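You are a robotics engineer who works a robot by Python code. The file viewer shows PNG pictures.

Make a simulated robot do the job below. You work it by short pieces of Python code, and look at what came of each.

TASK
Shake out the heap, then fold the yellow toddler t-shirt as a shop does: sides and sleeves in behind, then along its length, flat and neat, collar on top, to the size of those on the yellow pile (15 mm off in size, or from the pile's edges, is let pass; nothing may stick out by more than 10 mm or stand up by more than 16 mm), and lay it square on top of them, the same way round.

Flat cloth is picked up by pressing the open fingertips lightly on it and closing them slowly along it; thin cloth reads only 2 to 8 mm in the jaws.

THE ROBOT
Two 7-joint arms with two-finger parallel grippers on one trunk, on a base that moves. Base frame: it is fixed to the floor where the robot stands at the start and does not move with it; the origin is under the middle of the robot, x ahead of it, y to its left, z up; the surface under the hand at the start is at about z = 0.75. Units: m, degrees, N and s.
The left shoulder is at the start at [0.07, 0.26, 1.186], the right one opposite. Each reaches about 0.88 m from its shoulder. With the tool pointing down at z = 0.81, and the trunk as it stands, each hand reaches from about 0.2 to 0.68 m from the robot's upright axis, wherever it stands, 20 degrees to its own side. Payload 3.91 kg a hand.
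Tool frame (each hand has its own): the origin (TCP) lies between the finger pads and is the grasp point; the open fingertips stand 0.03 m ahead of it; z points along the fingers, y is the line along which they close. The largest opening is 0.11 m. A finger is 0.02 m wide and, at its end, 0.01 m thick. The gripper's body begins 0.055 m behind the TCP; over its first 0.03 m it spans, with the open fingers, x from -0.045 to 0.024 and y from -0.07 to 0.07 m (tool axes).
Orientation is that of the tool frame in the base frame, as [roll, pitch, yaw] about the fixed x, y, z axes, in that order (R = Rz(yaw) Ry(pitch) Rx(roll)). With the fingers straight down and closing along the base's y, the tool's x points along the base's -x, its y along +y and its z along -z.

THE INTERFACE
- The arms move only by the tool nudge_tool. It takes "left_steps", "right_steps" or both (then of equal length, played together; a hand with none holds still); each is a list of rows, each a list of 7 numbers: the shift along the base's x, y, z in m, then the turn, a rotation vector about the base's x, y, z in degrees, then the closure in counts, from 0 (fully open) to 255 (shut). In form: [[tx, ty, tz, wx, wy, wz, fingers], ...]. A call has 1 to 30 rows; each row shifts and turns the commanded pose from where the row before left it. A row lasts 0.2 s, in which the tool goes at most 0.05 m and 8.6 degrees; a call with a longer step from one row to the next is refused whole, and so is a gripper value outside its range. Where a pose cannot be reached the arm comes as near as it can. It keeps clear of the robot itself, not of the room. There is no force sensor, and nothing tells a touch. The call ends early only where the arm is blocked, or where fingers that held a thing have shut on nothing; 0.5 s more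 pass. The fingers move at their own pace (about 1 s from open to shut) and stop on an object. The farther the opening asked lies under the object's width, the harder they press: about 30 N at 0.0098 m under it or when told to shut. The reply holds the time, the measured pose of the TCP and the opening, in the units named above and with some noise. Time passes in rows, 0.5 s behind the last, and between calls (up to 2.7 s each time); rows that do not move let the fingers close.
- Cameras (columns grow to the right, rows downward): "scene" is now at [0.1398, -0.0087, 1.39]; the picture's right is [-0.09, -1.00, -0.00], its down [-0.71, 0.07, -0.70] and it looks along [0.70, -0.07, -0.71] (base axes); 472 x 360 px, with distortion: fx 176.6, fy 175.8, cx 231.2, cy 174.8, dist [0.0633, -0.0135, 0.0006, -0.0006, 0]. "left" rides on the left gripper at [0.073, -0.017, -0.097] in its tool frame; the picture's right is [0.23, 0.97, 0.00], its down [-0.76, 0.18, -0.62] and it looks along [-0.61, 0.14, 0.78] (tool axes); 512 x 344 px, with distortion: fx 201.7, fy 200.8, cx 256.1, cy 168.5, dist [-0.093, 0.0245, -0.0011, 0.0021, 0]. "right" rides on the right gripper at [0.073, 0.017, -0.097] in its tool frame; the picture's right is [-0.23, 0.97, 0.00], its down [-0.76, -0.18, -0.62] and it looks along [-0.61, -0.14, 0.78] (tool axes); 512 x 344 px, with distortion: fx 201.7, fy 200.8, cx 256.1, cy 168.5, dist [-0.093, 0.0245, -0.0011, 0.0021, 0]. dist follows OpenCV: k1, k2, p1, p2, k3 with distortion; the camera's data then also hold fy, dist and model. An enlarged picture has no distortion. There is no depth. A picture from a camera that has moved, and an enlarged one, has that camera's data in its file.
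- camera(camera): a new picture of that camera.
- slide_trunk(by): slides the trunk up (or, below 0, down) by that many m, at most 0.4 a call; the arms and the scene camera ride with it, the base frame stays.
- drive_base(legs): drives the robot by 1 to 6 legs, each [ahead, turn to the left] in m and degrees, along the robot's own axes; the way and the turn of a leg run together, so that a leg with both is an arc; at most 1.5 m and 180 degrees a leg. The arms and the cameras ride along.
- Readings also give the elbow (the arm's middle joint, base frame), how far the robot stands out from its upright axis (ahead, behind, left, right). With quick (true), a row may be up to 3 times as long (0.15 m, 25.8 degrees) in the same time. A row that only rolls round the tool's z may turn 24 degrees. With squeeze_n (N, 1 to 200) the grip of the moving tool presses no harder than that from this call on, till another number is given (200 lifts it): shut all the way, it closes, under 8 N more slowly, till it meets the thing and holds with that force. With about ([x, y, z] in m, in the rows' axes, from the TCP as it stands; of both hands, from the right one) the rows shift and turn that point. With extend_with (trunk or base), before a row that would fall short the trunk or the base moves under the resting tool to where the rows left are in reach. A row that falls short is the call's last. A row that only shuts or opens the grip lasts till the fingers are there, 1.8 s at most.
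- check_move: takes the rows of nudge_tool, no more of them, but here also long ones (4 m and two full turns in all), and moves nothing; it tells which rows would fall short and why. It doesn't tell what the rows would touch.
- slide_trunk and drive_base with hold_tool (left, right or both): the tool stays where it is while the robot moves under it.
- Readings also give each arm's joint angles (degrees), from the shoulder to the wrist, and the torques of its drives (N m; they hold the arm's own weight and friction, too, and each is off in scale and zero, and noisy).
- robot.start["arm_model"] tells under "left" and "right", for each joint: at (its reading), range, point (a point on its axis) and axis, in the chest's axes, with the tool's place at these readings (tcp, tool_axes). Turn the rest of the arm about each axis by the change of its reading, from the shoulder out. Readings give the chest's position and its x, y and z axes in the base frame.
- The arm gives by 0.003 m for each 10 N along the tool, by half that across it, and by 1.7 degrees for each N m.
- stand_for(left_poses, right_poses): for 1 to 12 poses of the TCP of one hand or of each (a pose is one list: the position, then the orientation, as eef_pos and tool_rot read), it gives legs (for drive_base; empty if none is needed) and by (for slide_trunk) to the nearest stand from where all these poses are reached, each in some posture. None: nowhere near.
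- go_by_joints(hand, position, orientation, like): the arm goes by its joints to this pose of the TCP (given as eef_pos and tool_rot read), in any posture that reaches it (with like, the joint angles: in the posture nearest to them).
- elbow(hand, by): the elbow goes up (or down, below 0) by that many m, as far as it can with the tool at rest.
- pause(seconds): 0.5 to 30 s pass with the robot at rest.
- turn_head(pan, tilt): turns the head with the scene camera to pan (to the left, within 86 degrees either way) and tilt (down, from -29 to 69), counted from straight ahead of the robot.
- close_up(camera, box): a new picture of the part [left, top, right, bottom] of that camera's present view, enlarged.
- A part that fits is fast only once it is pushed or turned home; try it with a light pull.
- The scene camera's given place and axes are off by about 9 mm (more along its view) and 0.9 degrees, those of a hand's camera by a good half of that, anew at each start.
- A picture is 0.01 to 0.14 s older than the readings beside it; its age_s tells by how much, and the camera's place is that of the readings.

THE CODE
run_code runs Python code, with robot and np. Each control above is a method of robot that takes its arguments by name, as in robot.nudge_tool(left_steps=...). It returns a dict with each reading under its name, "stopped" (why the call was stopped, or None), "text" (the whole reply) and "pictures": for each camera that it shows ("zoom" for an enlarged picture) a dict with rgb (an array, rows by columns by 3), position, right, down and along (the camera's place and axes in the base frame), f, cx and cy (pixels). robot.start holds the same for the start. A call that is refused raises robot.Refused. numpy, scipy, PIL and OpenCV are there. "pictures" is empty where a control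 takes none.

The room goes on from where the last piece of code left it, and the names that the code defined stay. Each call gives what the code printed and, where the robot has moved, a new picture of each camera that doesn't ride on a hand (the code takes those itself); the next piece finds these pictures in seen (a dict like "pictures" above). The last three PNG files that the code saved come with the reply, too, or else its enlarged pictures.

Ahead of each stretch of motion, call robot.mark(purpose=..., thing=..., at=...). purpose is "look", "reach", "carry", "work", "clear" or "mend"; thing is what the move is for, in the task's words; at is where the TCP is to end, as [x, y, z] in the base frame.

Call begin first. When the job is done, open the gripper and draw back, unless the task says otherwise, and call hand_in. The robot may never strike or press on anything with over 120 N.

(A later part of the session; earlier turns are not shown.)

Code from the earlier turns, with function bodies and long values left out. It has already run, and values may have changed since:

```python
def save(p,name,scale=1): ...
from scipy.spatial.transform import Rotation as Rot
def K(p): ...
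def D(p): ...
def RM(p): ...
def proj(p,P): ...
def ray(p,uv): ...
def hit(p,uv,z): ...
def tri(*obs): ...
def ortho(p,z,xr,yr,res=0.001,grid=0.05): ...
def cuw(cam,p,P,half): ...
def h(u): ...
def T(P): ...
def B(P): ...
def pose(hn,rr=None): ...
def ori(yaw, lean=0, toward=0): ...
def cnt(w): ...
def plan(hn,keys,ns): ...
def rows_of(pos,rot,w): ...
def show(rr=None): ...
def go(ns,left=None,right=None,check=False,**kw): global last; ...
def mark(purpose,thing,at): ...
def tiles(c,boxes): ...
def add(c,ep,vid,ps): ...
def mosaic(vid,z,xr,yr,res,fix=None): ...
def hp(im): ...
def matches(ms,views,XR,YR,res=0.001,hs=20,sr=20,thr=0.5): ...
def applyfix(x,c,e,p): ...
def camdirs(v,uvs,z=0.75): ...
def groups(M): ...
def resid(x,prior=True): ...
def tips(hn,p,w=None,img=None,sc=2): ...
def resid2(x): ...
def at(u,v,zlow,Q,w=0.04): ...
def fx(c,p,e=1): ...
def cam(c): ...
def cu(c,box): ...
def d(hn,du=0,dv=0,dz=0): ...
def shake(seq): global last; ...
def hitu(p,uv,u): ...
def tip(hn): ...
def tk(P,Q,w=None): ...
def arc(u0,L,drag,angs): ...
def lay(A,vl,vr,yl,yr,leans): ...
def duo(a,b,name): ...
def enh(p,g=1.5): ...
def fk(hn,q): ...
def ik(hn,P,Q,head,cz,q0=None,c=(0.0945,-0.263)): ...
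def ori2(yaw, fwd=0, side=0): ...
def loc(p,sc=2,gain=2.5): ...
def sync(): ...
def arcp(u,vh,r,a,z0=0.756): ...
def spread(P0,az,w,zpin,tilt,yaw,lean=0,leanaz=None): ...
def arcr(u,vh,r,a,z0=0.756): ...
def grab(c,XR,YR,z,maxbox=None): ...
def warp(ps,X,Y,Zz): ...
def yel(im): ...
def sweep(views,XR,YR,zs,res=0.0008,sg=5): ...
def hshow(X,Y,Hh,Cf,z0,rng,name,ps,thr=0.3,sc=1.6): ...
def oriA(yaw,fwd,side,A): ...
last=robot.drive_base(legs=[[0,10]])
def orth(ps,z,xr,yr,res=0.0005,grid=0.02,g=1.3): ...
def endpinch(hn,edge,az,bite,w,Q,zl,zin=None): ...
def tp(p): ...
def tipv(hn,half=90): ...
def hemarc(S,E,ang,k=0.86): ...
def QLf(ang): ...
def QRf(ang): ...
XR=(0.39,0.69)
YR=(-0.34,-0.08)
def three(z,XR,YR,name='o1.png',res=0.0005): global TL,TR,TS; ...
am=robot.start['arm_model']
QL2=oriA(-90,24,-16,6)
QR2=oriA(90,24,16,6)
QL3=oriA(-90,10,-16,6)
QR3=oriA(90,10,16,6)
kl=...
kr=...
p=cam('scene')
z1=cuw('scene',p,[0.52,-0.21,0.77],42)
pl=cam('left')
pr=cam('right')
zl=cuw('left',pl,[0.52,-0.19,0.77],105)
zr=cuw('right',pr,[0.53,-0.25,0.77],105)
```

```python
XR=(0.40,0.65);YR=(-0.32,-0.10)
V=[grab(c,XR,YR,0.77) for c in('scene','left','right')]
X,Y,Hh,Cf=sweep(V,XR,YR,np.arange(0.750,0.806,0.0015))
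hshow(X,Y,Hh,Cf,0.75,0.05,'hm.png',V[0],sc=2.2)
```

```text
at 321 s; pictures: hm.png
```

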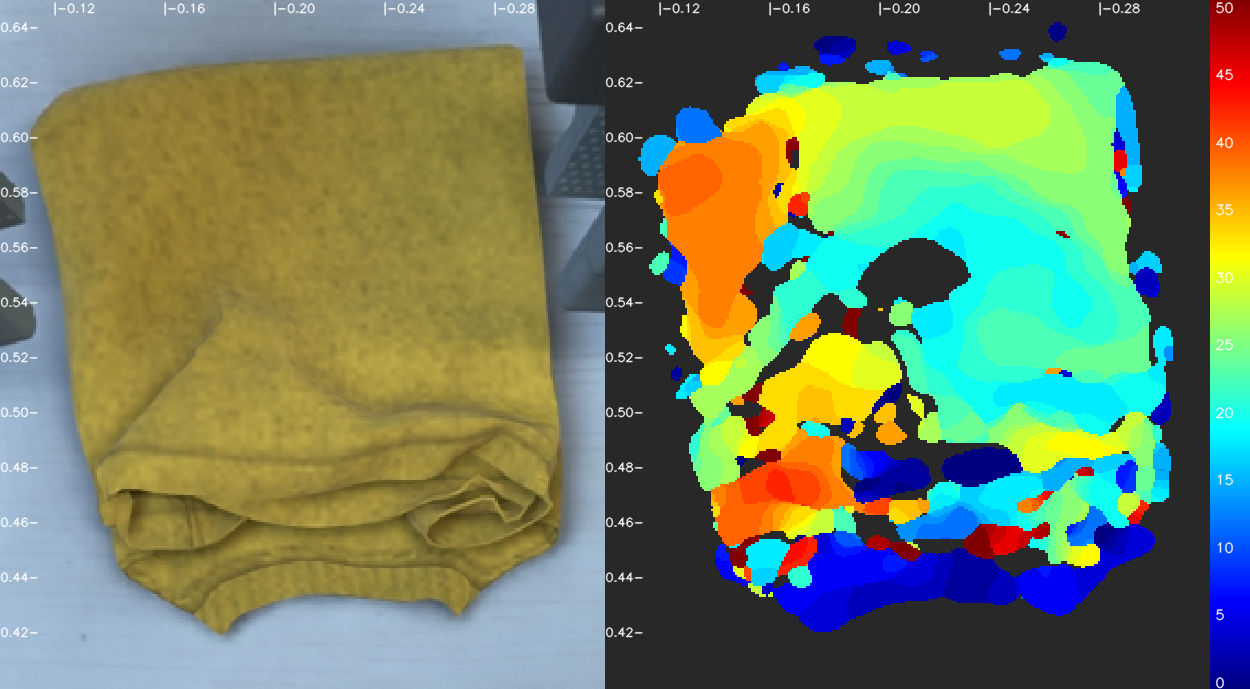

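```python
QL,fL=spread((0.545,-0.153),188,0.1,0.76,2.0,-82,11,-82)
QR,fR=spread((0.540,-0.268),184,0.1,0.76,2.0,94,11,94)
zp=0.7595
kl=[(fL(0.004,0.805),QL,0.004),(fL(0.004,zp),None,None),(fL(0.095,zp),None,0.095)]
kr=[(fR(0.004,0.805),QR,0.004),(fR(0.004,zp),None,None),(fR(0.085,zp),None,0.085)]
ns=[5,4,12]
rr=go(ns,left=kl,right=kr,check=True)
if 'every row' in rr['text']:
    mark('work','yellow t-shirt (smooth the hem flat)',kl[-1][0])
    go(ns,left=kl,right=kr)
    zl=tipv('left',150); zr=tipv('right',150)
    save(np.vstack([zl['rgb'],zr['rgb']]),'h.png',1.5)
```

```text
left max step 0.018 1.4
right max step 0.016 1.4
every row is in reach
left [ 0.4934 -0.1543  0.7926] err [ 0.1  0.2 -0.2] rot err 0.2 w 0.0943 q [89.0, 15.3, -118.8, 114.1, -52.1, -12.1, 97.3] tau [18.84, -0.35, 6.46, 0.72, 0.4, 0.02, 0.0] elb [0.509  0.1045 1.162 ]
right [ 0.4945 -0.2765  0.7927] err [0.5 0.4 0.1] rot err 0.3 w 0.0846 q [88.7, 10.1, -118.2, 112.4, -52.5, -11.7, 98.2] tau [17.03, -2.04, 5.73, 0.36, 0.34, 0.25, -0.05] elb [ 0.563 -0.527  1.16 ]
t 325.8 stopped None chest [ 0.0946 -0.2632  1.183 ]
at 326 s; pictures: scene, h.png
```

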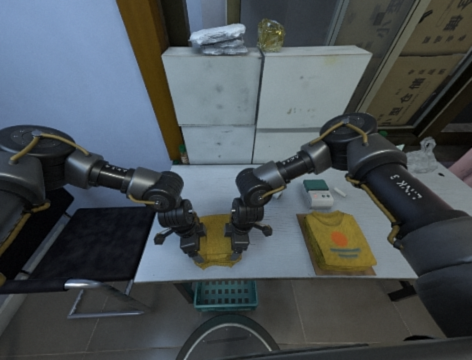

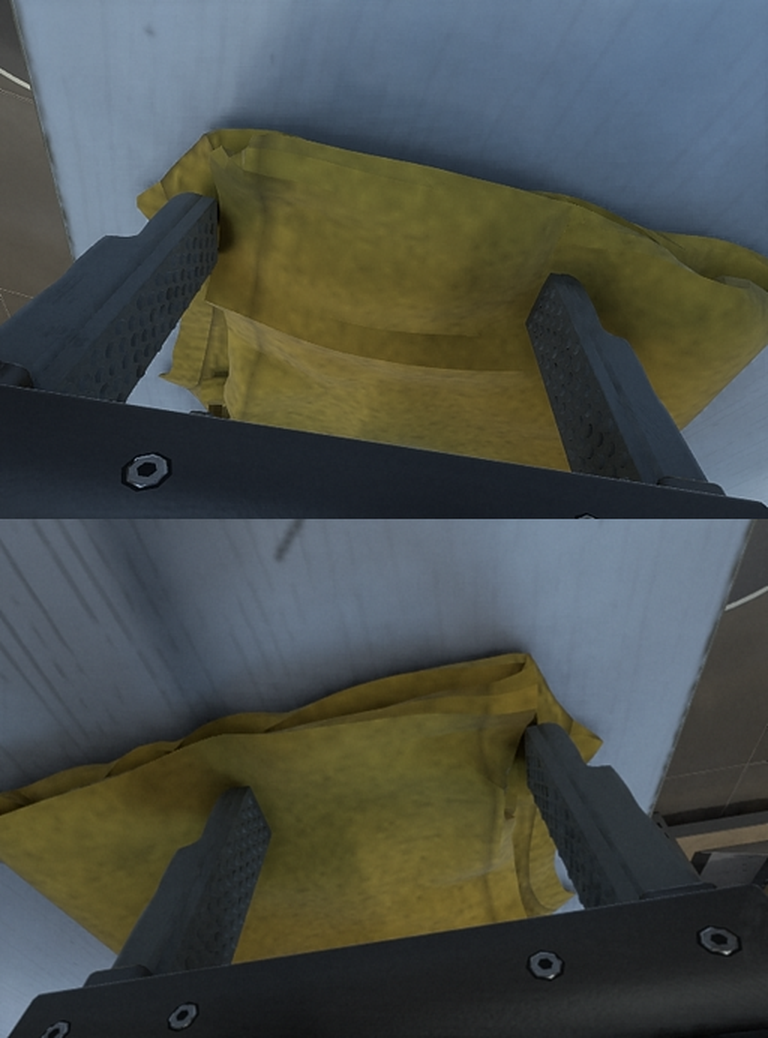

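```python
QL,fL=spread((0.515,-0.143),8.4,0.1,0.76,1.5,-82,8,-82)
QR,fR=spread((0.522,-0.280),4.5,0.1,0.76,1.5,94,8,94)
kl=[(d('left',0,0,0.03),None,None),(fL(0.004,0.81),QL,0.004)]
kr=[(d('right',0,0,0.03),None,None),(fR(0.004,0.81),QR,0.004)]
mark('work','yellow t-shirt (crease the length fold)',fL(0.105,0.758))
go([3,6],left=kl,right=kr)
V=[grab(c,XR,YR,0.77) for c in('scene','left','right')]
X,Y,Hh,Cf=sweep(V,XR,YR,np.arange(0.750,0.806,0.0015))
hshow(X,Y,Hh,Cf,0.75,0.05,'hm.png',V[0],sc=2.2)
save(np.hstack([orth(v,0.768,(0.39,0.67),(-0.34,-0.08)) for v in (V[1],V[0],V[2])]),'o1.png')
```

```text
left [ 0.5206 -0.1379  0.8411] err [ 0.1  0.1 -0.2] rot err 0.2 w 0.003 q [95.5, 15.7, -117.7, 115.0, -56.3, -8.5, 99.2] tau [21.0, -0.33, 6.29, 1.2, 0.32, -0.07, 0.08] elb [0.5083 0.1066 1.211 ]
right [ 0.5296 -0.2832  0.8409] err [ 1.1  0.5 -0.5] rot err 0.2 w 0.0035 q [95.5, 9.9, -117.3, 112.1, -55.9, -7.5, 99.3] tau [18.42, -2.04, 5.9, -0.26, 0.14, 0.02, -0.12] elb [ 0.5632 -0.526   1.211 ]
t 328.1 stopped None chest [ 0.0948 -0.2631  1.1893]
at 328 s; pictures: scene, hm.png, o1.png
```

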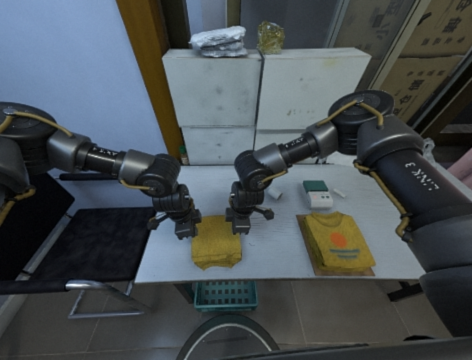

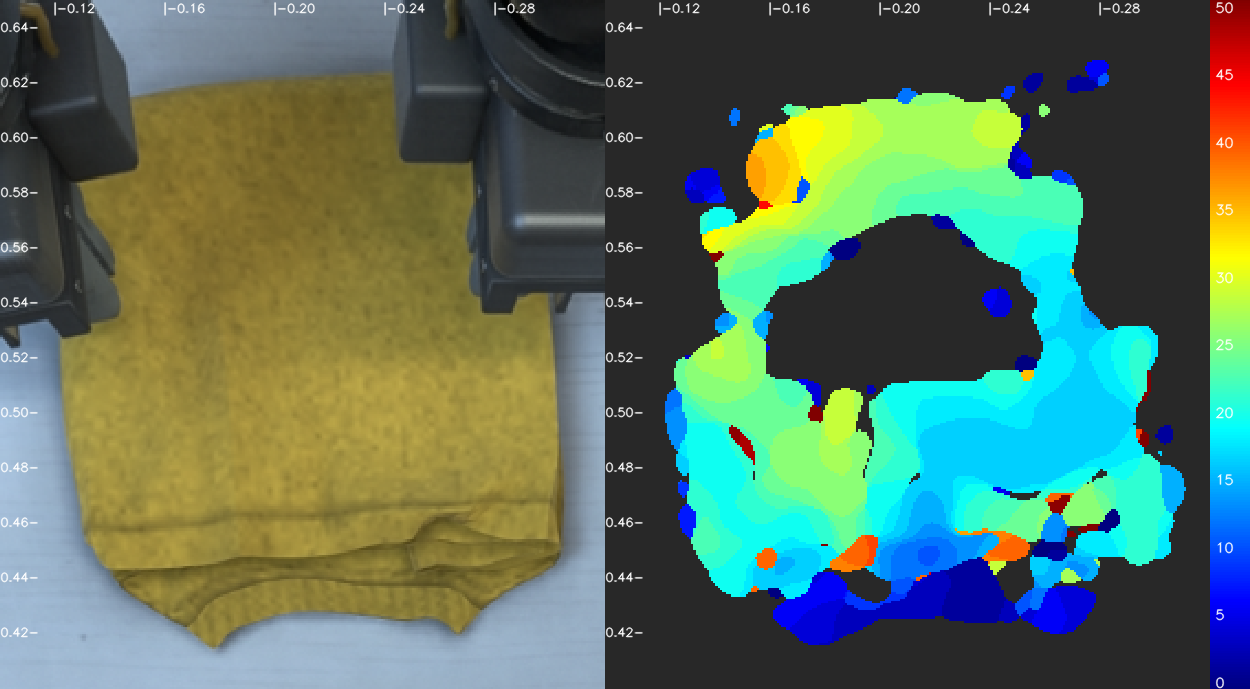

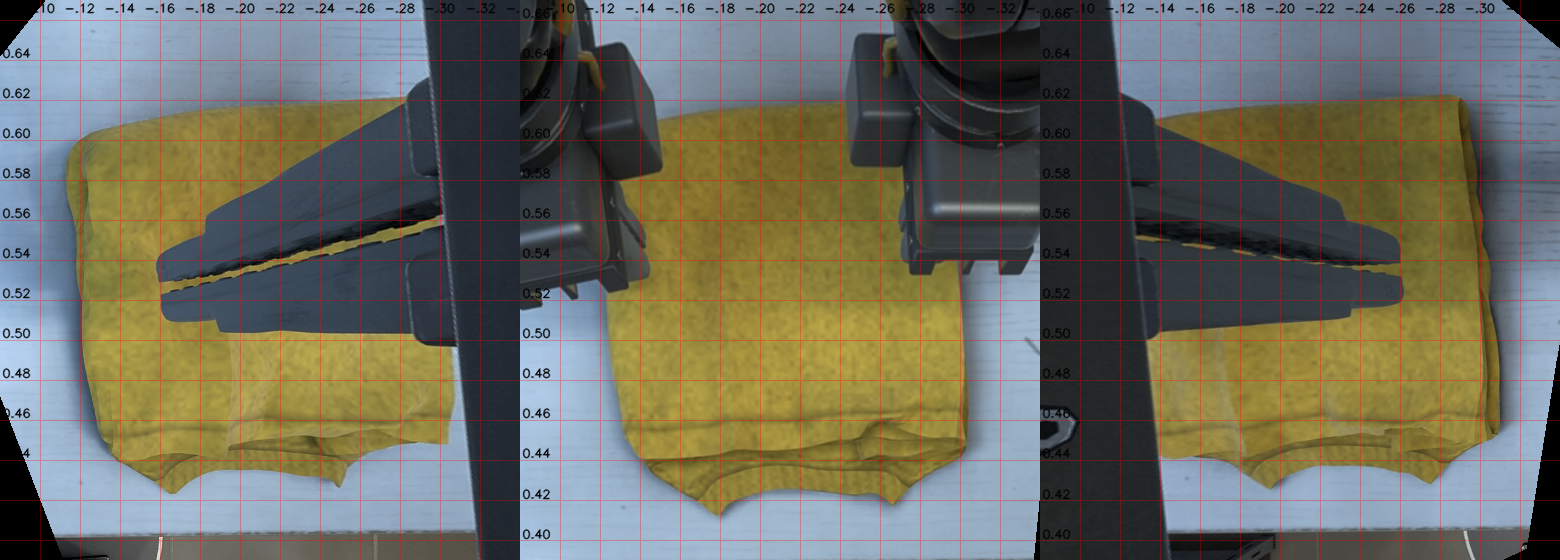

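```python
zp=0.7575
kl=[(fL(0.004,zp),QL,0.004),(fL(0.088,zp),None,0.088)]
kr=[(fR(0.004,zp),QR,0.004),(fR(0.098,zp),None,0.098)]
go([4,12],left=kl,right=kr)
zl=tipv('left',150); zr=tipv('right',150)
save(np.vstack([zl['rgb'],zr['rgb']]),'h.png',1.5)
```

```text
left [ 0.5615 -0.1325  0.79  ] err [-0.7 -0.4  0.1] rot err 0.2 w 0.0883 q [89.6, 14.8, -120.2, 101.7, -52.2, -7.4, 87.8] tau [21.11, -1.43, 6.62, 0.53, 0.4, -0.04, 0.03] elb [0.5096 0.1014 1.172 ]
right [ 0.5755 -0.2803  0.7904] err [0.2 0.1 0.3] rot err 0.0 w 0.098 q [89.7, 8.9, -120.2, 97.7, -51.9, -5.3, 87.4] tau [18.74, -2.17, 5.51, -0.5, 0.16, -0.12, -0.16] elb [ 0.5639 -0.5201  1.173 ]
t 331.7 stopped None chest [ 0.094  -0.2632  1.1899]
at 332 s; pictures: scene, h.png
```

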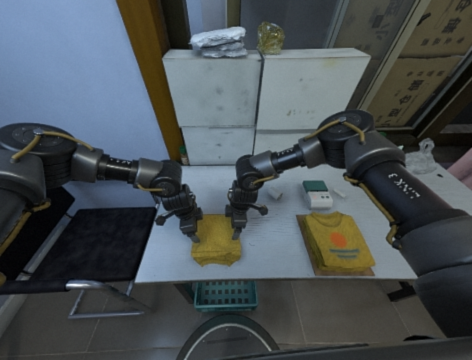

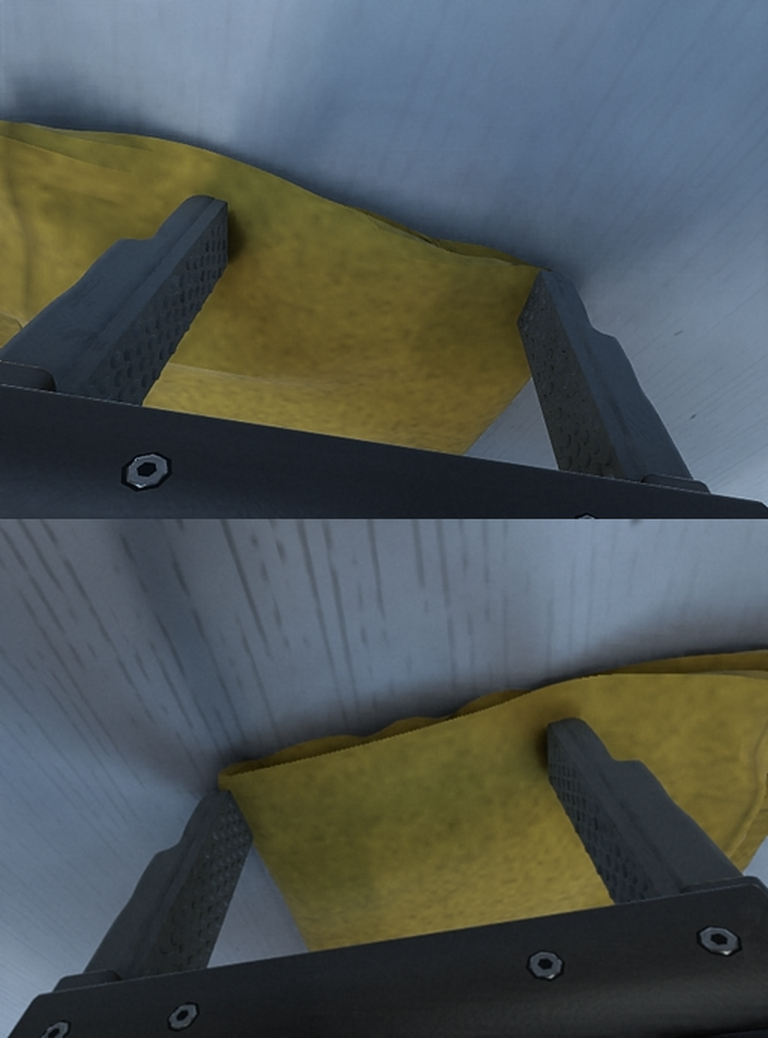

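```python
QL,fL=spread((0.545,-0.176),7,0.1,0.76,1.5,-83,21,-83)
QR,fR=spread((0.550,-0.238),5,0.1,0.76,1.5,95,21,95)
kl=[(d('left',0,0,0.03),None,None),(fL(0.004,0.82),QL,0.004)]
kr=[(d('right',0,0,0.03),None,None),(fR(0.004,0.82),QR,0.004)]
rr=go([3,6,4,8],left=kl+[(fL(0.004,0.758),QL,0.004),(fL(0.07,0.758),QL,0.07)],right=kr+[(fR(0.004,0.758),QR,0.004),(fR(0.07,0.758),QR,0.07)],check=True)
if 'every row' in rr['text']:
    go([3,6],left=kl,right=kr)
    V=[grab(c,XR,YR,0.77) for c in('scene','left','right')]
    X,Y,Hh,Cf=sweep(V,XR,YR,np.arange(0.750,0.806,0.0015))
    hshow(X,Y,Hh,Cf,0.75,0.05,'hm.png',V[0],sc=2.2)
    save(np.hstack([orth(v,0.765,(0.39,0.67),(-0.34,-0.08)) for v in (V[1],V[0],V[2])]),'o1.png')
```

```text
left max step 0.020 2.7
right max step 0.020 2.7
every row is in reach
left [ 0.5499 -0.165   0.8516] err [-0.  -0.4 -0.2] rot err 0.1 w 0.003 q [91.3, 21.6, -113.1, 111.0, -47.1, -7.8, 87.2] tau [20.44, -0.08, 7.38, 0.19, 0.98, -0.07, 0.1] elb [0.4968 0.1424 1.19  ]
right [ 0.5575 -0.248   0.8511] err [ 0.3  0.2 -0.7] rot err 0.4 w 0.003 q [91.8, 15.1, -113.8, 107.1, -45.9, -6.5, 87.8] tau [19.36, -1.88, 7.11, -0.57, 0.58, 0.21, -0.07] elb [ 0.5618 -0.5591  1.193 ]
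t 333.9 stopped None chest [ 0.0947 -0.263   1.1936]
at 334 s; pictures: scene, hm.png, o1.png
```

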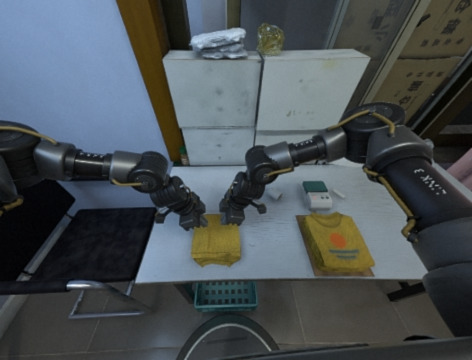

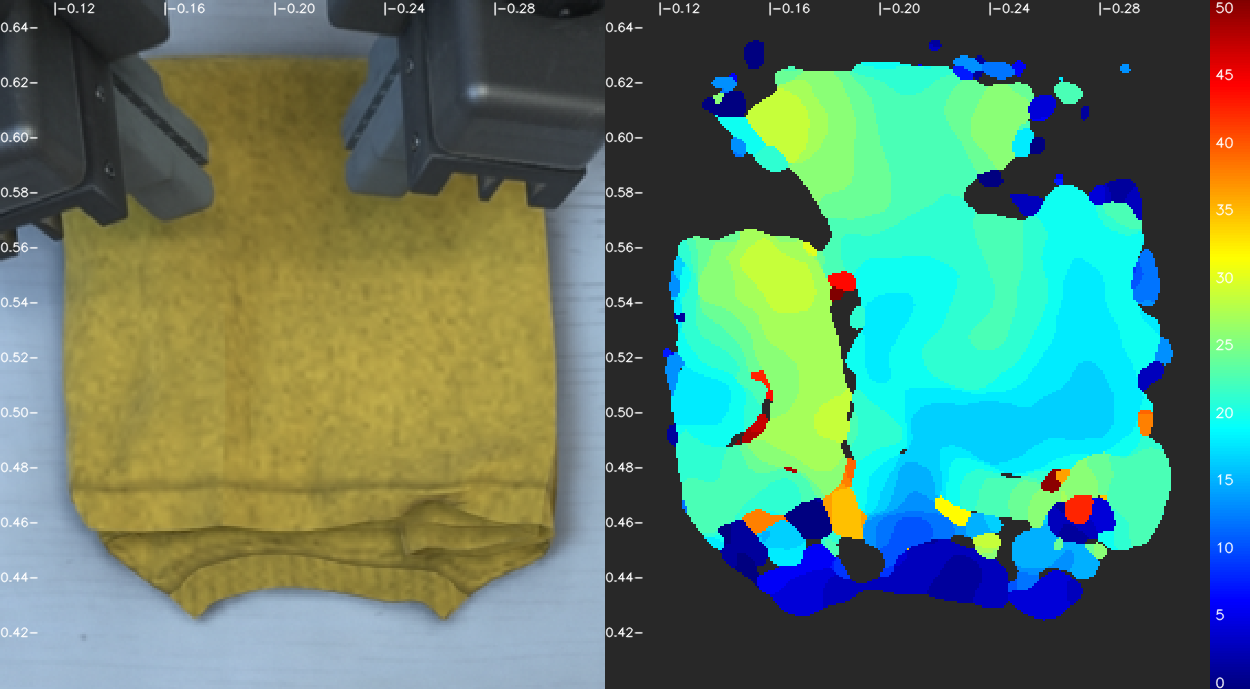

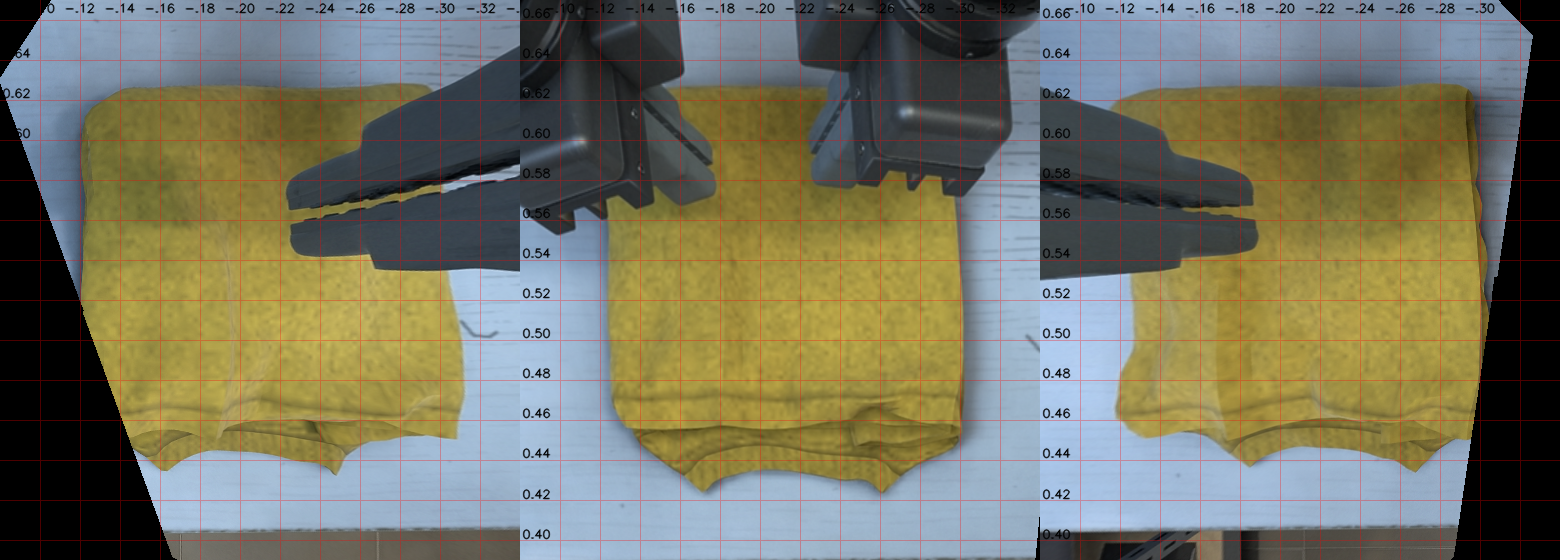

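```python
QL,fL=spread((0.535,-0.168),1,0.1,0.76,1.0,-89,18,-89)
QR,fR=spread((0.535,-0.243),1,0.1,0.76,1.0,91,18,91)
zp=0.757
kl=[(fL(0.004,0.785),QL,0.004),(fL(0.004,zp),QL,0.004),(fL(0.078,zp),QL,0.078),(fL(0.078,0.79),QL,0.078)]
kr=[(fR(0.004,0.785),QR,0.004),(fR(0.004,zp),QR,0.004),(fR(0.078,zp),QR,0.078),(fR(0.078,0.79),QR,0.078)]
QL4=ori2(-90,0,-12); QR4=ori2(90,0,12)
kl.append((at(0.47,-0.135,0.835,QL4,0.05),QL4,0.05)); kr.append((at(0.47,-0.295,0.835,QR4,0.05),QR4,0.05))
ns=[3,3,11,3,5]
rr=go(ns,left=kl,right=kr,check=True)
if 'every row' in rr['text']:
    go(ns[:3],left=kl[:3],right=kr[:3])
    mark('reach','shoulders of the folded yellow t-shirt',(0.46,-0.155,0.79))
    go(ns[3:],left=kl[3:],right=kr[3:])
    V=[grab(c,XR,YR,0.77) for c in('scene','left','right')]
    X,Y,Hh,Cf=sweep(V,XR,YR,np.arange(0.750,0.806,0.0015))
    hshow(X,Y,Hh,Cf,0.75,0.05,'hm.png',V[0],sc=2.2)
    save(np.hstack([orth(v,0.762,(0.39,0.67),(-0.34,-0.08)) for v in (V[1],V[0],V[2])]),'o1.png')
    zl=cuw('left',V[1][0],[0.52,-0.19,0.77],130); zr=cuw('right',V[2][0],[0.53,-0.25,0.77],130)
    save(np.vstack([zl['rgb'],zr['rgb']]),'h.png',1.8)
```

```text
left max step 0.032 2.7
right max step 0.033 2.1
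every row is in reach
left [ 0.5771 -0.1584  0.7909] err [-1.3 -0.4  1.5] rot err 0.3 w 0.0782 q [85.3, 18.1, -115.5, 96.9, -46.1, -3.0, 72.9] tau [20.59, -0.34, 6.34, 0.11, 0.43, -0.21, 0.04] elb [0.502  0.1205 1.15  ]
right [ 0.578  -0.2511  0.791 ] err [-0.7  0.4  1.6] rot err 0.2 w 0.0784 q [85.2, 12.5, -115.6, 96.6, -45.7, -7.0, 84.4] tau [17.69, -1.67, 5.25, -0.94, 0.08, -0.08, -0.19] elb [ 0.5609 -0.5429  1.149 ]
t 337.6 stopped None chest [ 0.0935 -0.2634  1.1936]
left [ 0.4699 -0.1284  0.8655] err [-0.1  0.3 -0.9] rot err 0.2 w 0.0506 q [94.4, 21.8, -113.9, 126.4, -57.2, -11.0, 95.4] tau [19.32, -0.71, 5.99, 1.06, 0.62, 0.14, -0.1] elb [0.496  0.1435 1.212 ]
right [ 0.471  -0.3012  0.8655] err [ 1.   0.1 -0.9] rot err 0.4 w 0.0497 q [94.5, 14.2, -113.6, 126.8, -58.1, -14.4, 112.3] tau [16.2, -1.69, 6.18, -0.04, 0.38, 0.15, -0.07] elb [ 0.5616 -0.553   1.214 ]
t 339.8 stopped None chest [ 0.095  -0.2631  1.1963]
at 340 s; pictures: scene, hm.png, o1.png, h.png
```

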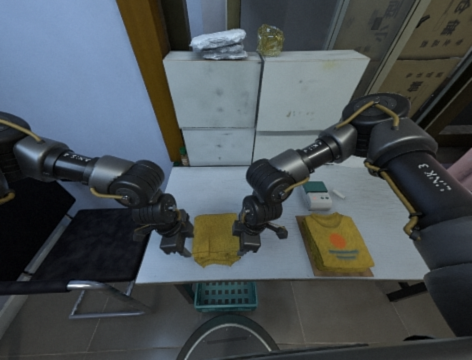

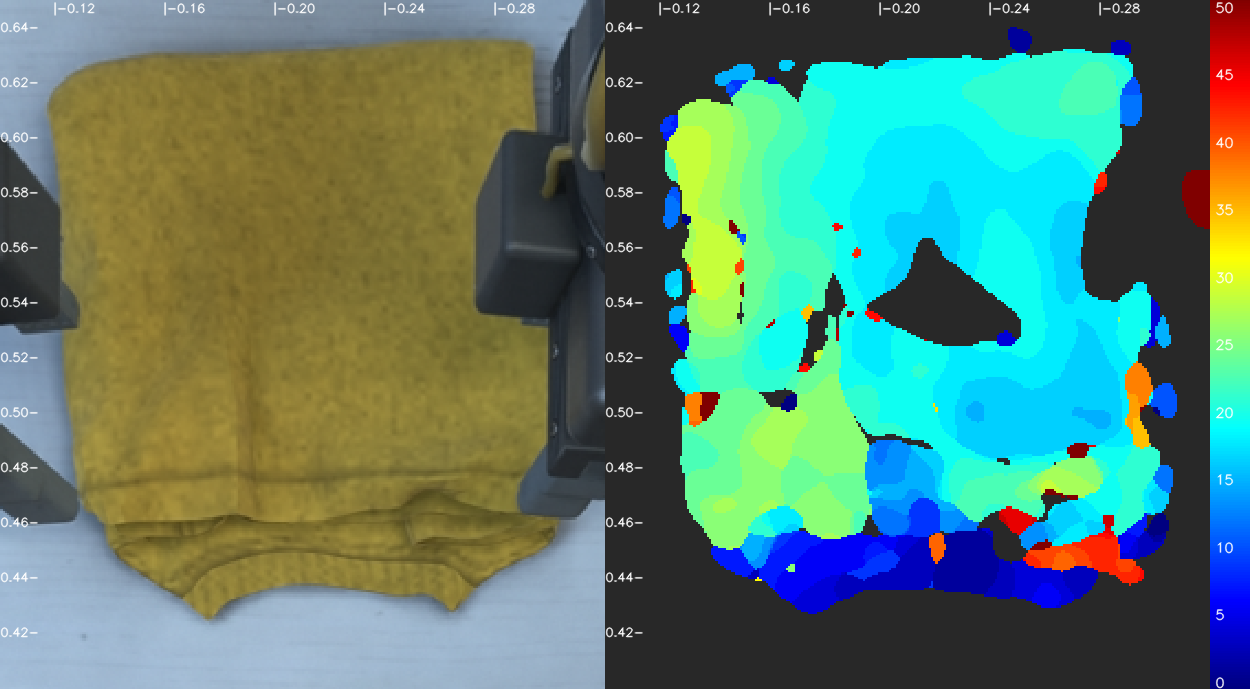

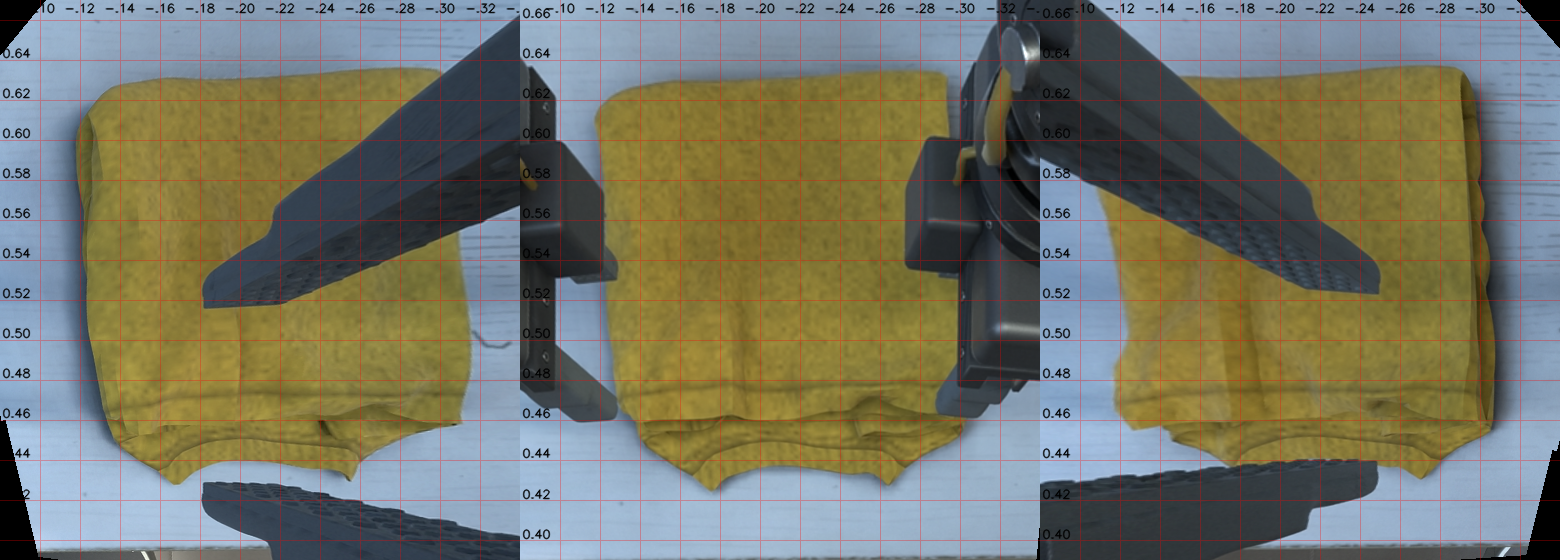

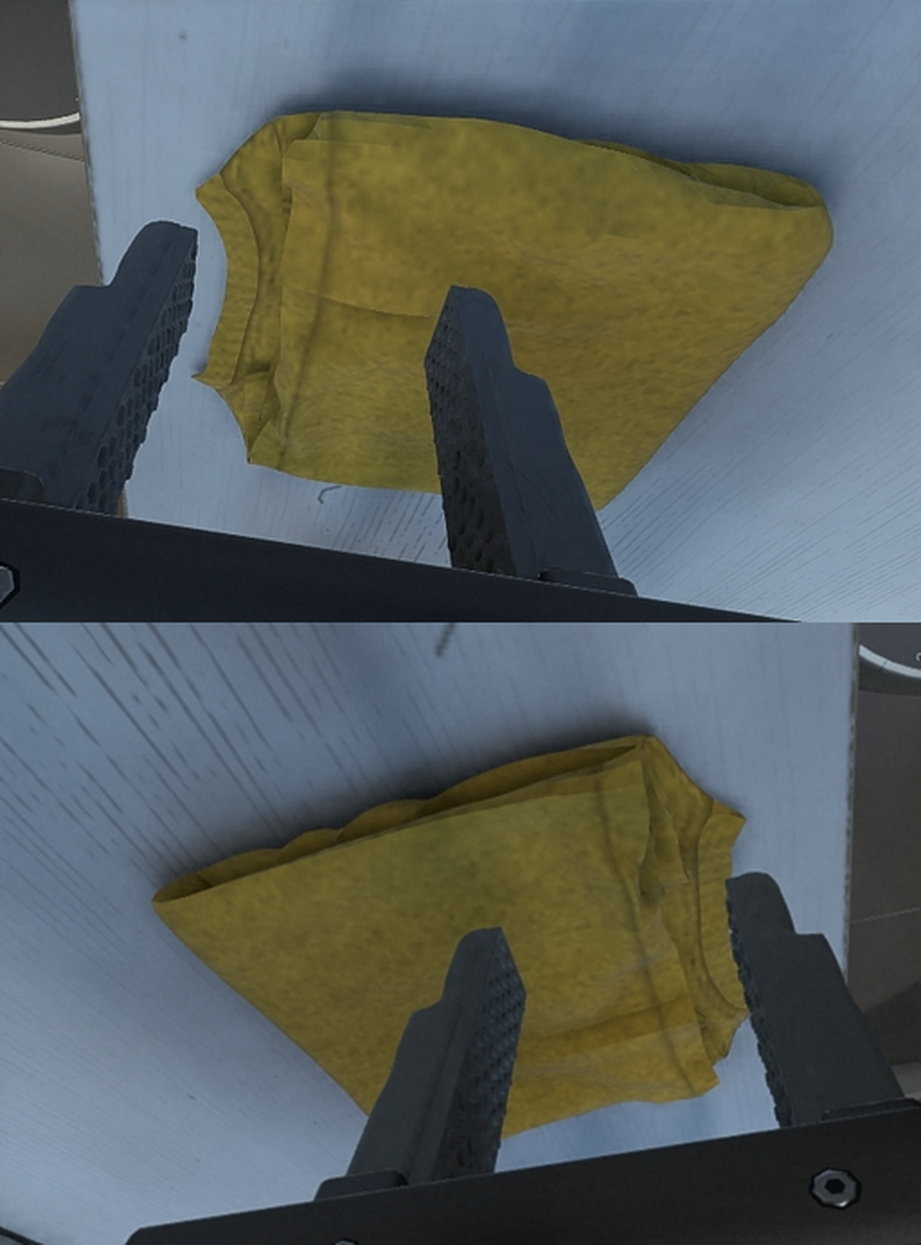

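```python
sync()
print(last['robot x, y, heading'])
H0=last['robot x, y, heading'][2]-7.5; CA=np.array([0.0947,-0.263,0])
def eq(key,H):
    Rz=Rot.from_euler('z',H0-H,degrees=True); return (CA+Rz.apply(key[0]-CA),Rz*key[1],key[2])
def laykeys(sl,sr,bl,vc=-0.638,half=0.066):
    KL=[];KR=[]
    for ang,f in((0,0),(30,-0.3*bl),(60,-0.7*bl),(90,-bl)):
        u=0.408+0.155*np.sin(np.radians(ang)); z=0.825+0.145*np.cos(np.radians(ang))
        KL.append(tk((u,vc+half,z),ori2(-90,f,-sl),0.0)); KR.append(tk((u,vc-half,z),ori2(90,f,sr),0.0))
    return KL,KR
for H in(-22,-26,-30,-34):
  for sl,sr,bl in((10,10,0),(10,10,12),(12,6,20)):
    KL,KR=laykeys(sl,sr,bl); o=[]
    for hn,Ks in(('left',KL),('right',KR)):
        q=None;e=[]
        for k in Ks:
            er,q=ik(hn,k[0],k[1],H,1.19,q); e.append(round(er,1))
        o.append((e,np.round(q).astype(int).tolist()))
    print(H,sl,sr,bl,o)
```

```text
[0.1301, -0.2487, 11.9]
-22 10 10 0 [([np.float64(0.0), np.float64(0.0), np.float64(0.0), np.float64(0.0)], [92, -15, -116, 63, -57, 11, 104]), ([np.float64(0.0), np.float64(0.0), np.float64(0.0), np.float64(0.0)], [96, 24, -123, 74, -56, 22, 32])]
-22 10 10 12 [([np.float64(0.0), np.float64(0.0), np.float64(0.0), np.float64(0.0)], [90, -16, -118, 51, -56, 29, 96]), ([np.float64(0.0), np.float64(0.0), np.float64(0.0), np.float64(0.0)], [95, 11, -134, 56, -62, 42, 24])]
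-22 12 6 20 [([np.float64(0.0), np.float64(0.0), np.float64(0.0), np.float64(0.0)], [89, -16, -122, 45, -52, 41, 93]), ([np.float64(0.0), np.float64(0.0), np.float64(0.0), np.float64(4.0)], [89, -1, -144, 33, -78, 54, 7])]
-26 10 10 0 [([np.float64(0.0), np.float64(0.0), np.float64(0.0), np.float64(0.0)], [93, -9, -114, 69, -58, 8, 107]), ([np.float64(0.0), np.float64(0.0), np.float64(0.0), np.float64(0.0)], [96, 17, -125, 68, -55, 26, 30])]
-26 10 10 12 [([np.float64(0.0), np.float64(0.0), np.float64(0.0), np.float64(0.0)], [91, -9, -115, 59, -56, 24, 99]), ([np.float64(0.0), np.float64(0.0), np.float64(0.0), np.float64(0.0)], [95, 3, -141, 49, -59, 49, 24])]
-26 12 6 20 [([np.float64(0.0), np.float64(0.0), np.float64(0.0), np.float64(0.0)], [89, -8, -117, 54, -54, 34, 95]), ([np.float64(0.0), np.float64(0.0), np.float64(0.0), np.float64(17.2)], [90, -5, -144, 33, -76, 54, 9])]
-30 10 10 0 [([np.float64(0.0), np.float64(0.0), np.float64(0.0), np.float64(0.0)], [93, -3, -114, 76, -58, 5, 111]), ([np.float64(0.0), np.float64(0.0), np.float64(0.0), np.float64(0.0)], [96, 9, -128, 62, -54, 30, 29])]
-30 10 10 12 [([np.float64(0.0), np.float64(0.0), np.float64(0.0), np.float64(0.0)], [91, -2, -113, 67, -56, 20, 102]), ([np.float64(0.0), np.float64(0.0), np.float64(0.0), np.float64(2.7)], [90, -7, -144, 31, -67, 57, 13])]
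-30 12 6 20 [([np.float64(0.0), np.float64(0.0), np.float64(0.0), np.float64(0.0)], [89, -1, -114, 62, -54, 29, 97]), ([np.float64(0.0), np.float64(0.0), np.float64(0.0), np.float64(30.6)], [90, -10, -144, 32, -74, 53, 10])]
-34 10 10 0 [([np.float64(0.0), np.float64(0.0), np.float64(0.0), np.float64(0.0)], [93, 3, -114, 81, -58, 3, 114]), ([np.float64(0.0), np.float64(0.0), np.float64(0.0), np.float64(0.0)], [95, 1, -132, 54, -52, 36, 28])]
-34 10 10 12 [([np.float64(0.0), np.float64(0.0), np.float64(0.0), np.float64(0.0)], [91, 5, -113, 74, -56, 16, 106]), ([np.float64(0.0), np.float64(0.0), np.float64(0.0), np.float64(16.1)], [90, -11, -144, 31, -65, 56, 14])]
-34 12 6 20 [([np.float64(0.0), np.float64(0.0), np.float64(0.0), np.float64(0.0)], [90, 6, -112, 69, -53, 25, 100]), ([np.float64(0.0), np.float64(0.0), np.float64(3.8), np.float64(44.1)], [90, -13, -144, 32, -72, 53, 12])]
at 340 s; pictures: none, as the robot has not moved
```

```python
def pinch2(P0,az,w,zin,th,yaw,side):
    """inner (far) finger's inner tip edge stays at P0, height zin; th: forward lean"""
    Q=oriA(yaw,th,side,az); y=Q.apply([0,1,0]); y=y*np.sign(y[0])
    m=Q.apply([0,0,0.03])+y*w/2
    c=np.array([Q.apply([x,0,0.03])+y*w/2 for x in(-0.01,0.01)])
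    P=np.array([P0[0]-m[0],P0[1]-m[1],zin-c[:,2].min()])
    o=np.array([P+Q.apply([x,0,0.03])-y*(w/2+dy) for dy in(0,0.008) for x in(-0.01,0.01)])
    return (P,Q,w),o
for side in(6,8):
    kl=[];kr=[]
    for w,z,th in((0.046,0.79,9),(0.046,0.7565,9),(0.024,0.7565,13),(0.008,0.7565,20)):
        k,o=pinch2((0.476,-0.152),2.5,w,z,th,-90,-side); kl.append(k)
        k,o2=pinch2((0.480,-0.284),2.5,w,z,th,90,side); kr.append(k)
        if side==6: print(w,np.round(o,4).tolist())
    rr=go([4,4,5,5],left=kl,right=kr,check=True)
for sl,sr,bl in((8,8,12),(10,6,12)):
    KL,KR=laykeys(sl,sr,bl)
    rr=go([10,3,3,3],left=[eq(k,-24) for k in KL],right=[eq(k,-24) for k in KR],check=True)
```

```text
0.046 [[0.4311, -0.1647, 0.7849], [0.4302, -0.1448, 0.7828], [0.4232, -0.1651, 0.7837], [0.4223, -0.1453, 0.7816]]
0.046 [[0.4311, -0.1647, 0.7514], [0.4302, -0.1448, 0.7493], [0.4232, -0.1651, 0.7502], [0.4223, -0.1453, 0.7481]]
0.024 [[0.4531, -0.1635, 0.7532], [0.4522, -0.1436, 0.7511], [0.4453, -0.164, 0.7514], [0.4444, -0.1442, 0.7493]]
0.008 [[0.4689, -0.1625, 0.7559], [0.4681, -0.1427, 0.7538], [0.4614, -0.1632, 0.7531], [0.4606, -0.1433, 0.7511]]
left max step 0.018 3.4
right max step 0.017 3.2
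every row is in reach
left max step 0.018 3.1
right max step 0.016 2.9
every row is in reach
left max step 0.038 3.4
right max step 0.035 3.4
every row is in reach
left max step 0.038 3.4
right max step 0.035 3.5
every row is in reach
at 340 s; pictures: scene
```

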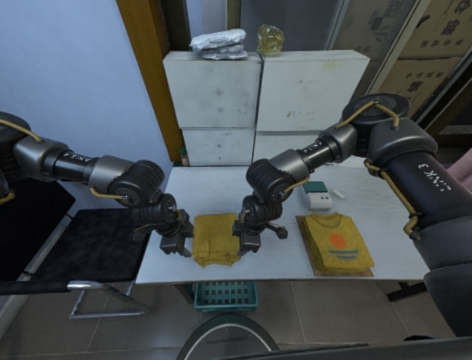

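```python
side=6; kl=[];kr=[]
for w,z,th in((0.046,0.795,8),(0.046,0.7562,8),(0.024,0.7562,13),(0.008,0.7562,20)):
    kl.append(pinch2((0.476,-0.152),2.5,w,z,th,-90,-side)[0]); kr.append(pinch2((0.480,-0.284),2.5,w,z,th,90,side)[0])
mark('reach','shoulders of the folded yellow t-shirt',kl[1][0])
go([4,4],left=kl[:2],right=kr[:2])
zl=tipv('left',110); zr=tipv('right',110)
save(np.vstack([zl['rgb'],zr['rgb']]),'h.png',1.6)
```

```text
left [ 0.4486 -0.1502  0.7853] err [-0.3  0.2  1.7] rot err 0.3 w 0.0476 q [86.2, 8.9, -120.9, 124.3, -62.0, -30.0, 108.8] tau [17.31, -0.38, 4.46, 1.3, 0.36, -0.1, -0.05] elb [0.5167 0.0631 1.147 ]
right [ 0.4528 -0.2882  0.7854] err [-0.4 -0.2  1.8] rot err 0.6 w 0.0465 q [86.3, 2.6, -120.7, 122.3, -63.3, -29.4, 117.5] tau [13.86, -1.45, 4.31, 1.33, 0.29, 0.11, -0.12] elb [ 0.5604 -0.4782  1.148 ]
t 341.9 stopped None chest [ 0.0941 -0.2632  1.1883]
at 342 s; pictures: scene, h.png
```

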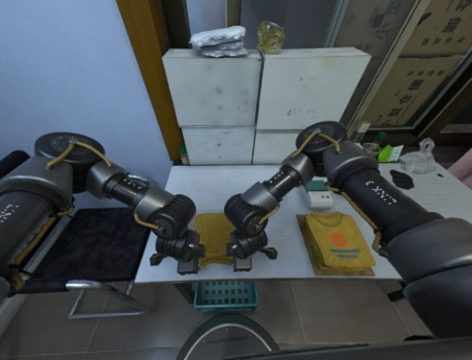

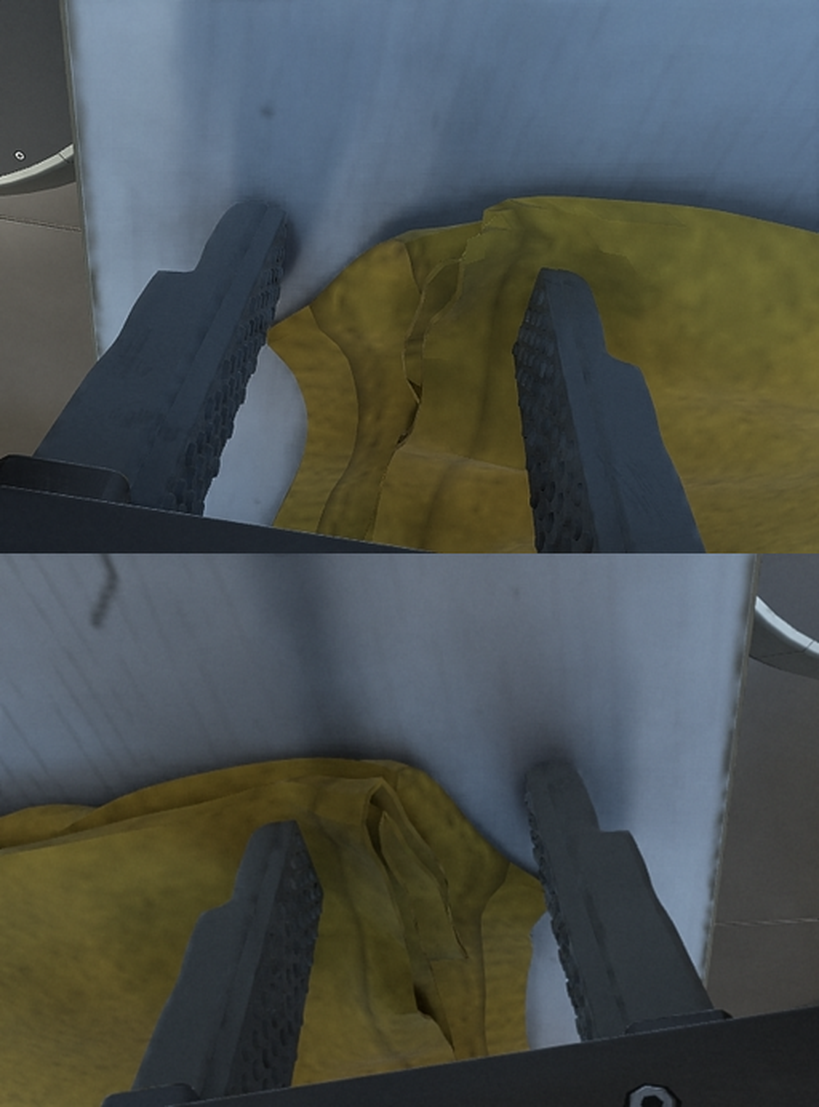

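```python
mark('work','pinch the shoulders of the folded yellow t-shirt',kl[3][0])
kl[2]=pinch2((0.476,-0.152),2.5,0.024,0.7555,13,-90,-side)[0]; kr[2]=pinch2((0.480,-0.284),2.5,0.024,0.7555,13,90,side)[0]
go([6],left=kl[2:3],right=kr[2:3])
zl=tipv('left',90); zr=tipv('right',90)
save(np.vstack([zl['rgb'],zr['rgb']]),'h.png',1.6)
```

```text
left [ 0.4559 -0.1506  0.785 ] err [-1.5 -0.6  2.1] rot err 0.5 w 0.0244 q [86.1, 7.3, -122.1, 124.9, -63.8, -35.1, 111.9] tau [17.69, -1.13, 4.74, 1.2, -0.12, -0.6, 0.05] elb [0.5173 0.0529 1.146 ]
right [ 0.4602 -0.2874  0.7849] err [-1.5  0.1  2. ] rot err 0.3 w 0.0225 q [87.0, -0.1, -123.0, 122.6, -64.7, -33.6, 121.9] tau [15.87, -0.78, 4.2, 0.23, -0.34, -0.18, -0.16] elb [ 0.5586 -0.4609  1.152 ]
t 343.5 stopped None chest [ 0.0935 -0.2633  1.1884]
at 344 s; pictures: scene, h.png
```

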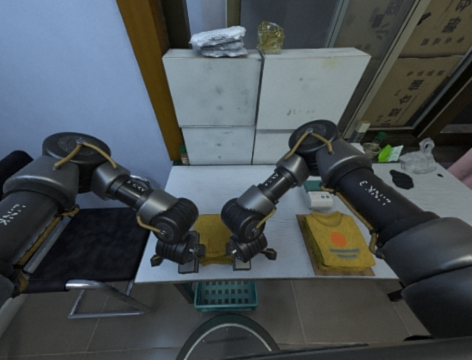

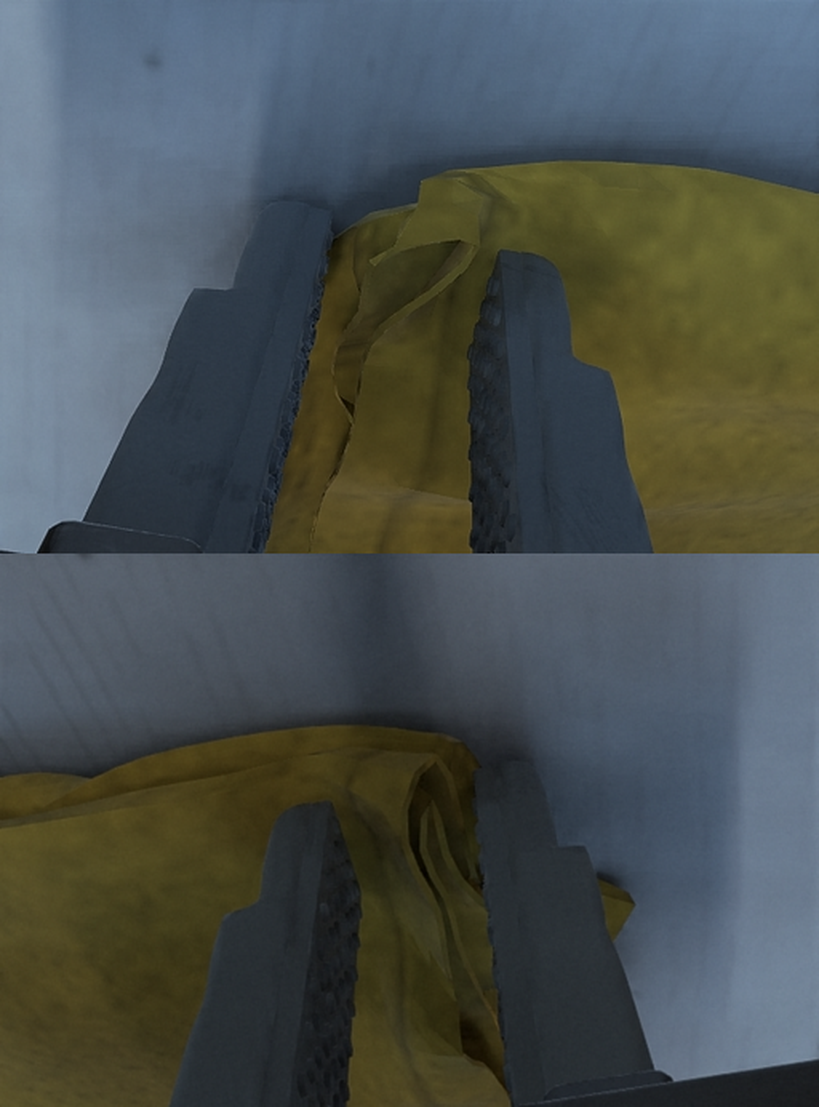

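```python
p=cam('scene'); save(enh(cuw('scene',p,[0.455,-0.22,0.76],36)['rgb']),'s.png',2)
pl=cam('left'); pr=cam('right')
zl=cuw('left',pl,[0.45,-0.17,0.755],55); zr=cuw('right',pr,[0.45,-0.27,0.755],55)
save(np.vstack([enh(zl['rgb']),enh(zr['rgb'])]),'h.png',1.6)
```

```text
Traceback (most recent call last):
  File "code119", line 1, in <module>
    p=cam('scene'); save(enh(cuw('scene',p,[0.455,-0.22,0.76],36)['rgb']),'s.png',2)
                         ~~~^^^^^^^^^^^^^^^^^^^^^^^^^^^^^^^^^^^^^^^^^^^^^
  File "code35", line 8, in enh
    q=dict(p); q['rgb']=np.clip(p['rgb'].astype(float)*g,0,255).astype(np.uint8); return q
ValueError: dictionary update sequence element #0 has length 472; 2 is required
at 344 s; pictures: 706_zoom.png
```

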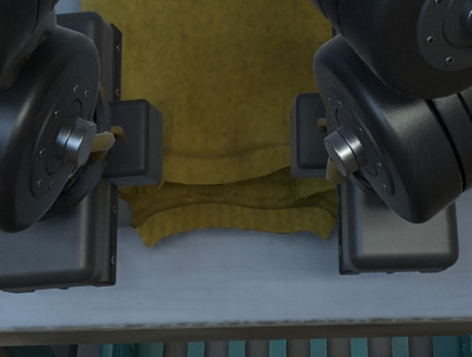

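```python
p=cam('scene'); save(enh(cuw('scene',p,[0.455,-0.22,0.76],30)),'s.png',2)
pl=cam('left'); pr=cam('right')
zl=cuw('left',pl,[0.45,-0.17,0.755],55); zr=cuw('right',pr,[0.45,-0.27,0.755],55)
save(np.vstack([enh(zl)['rgb'],enh(zr)['rgb']]),'h.png',1.6)
```

```text
at 344 s; pictures: s.png, h.png
```

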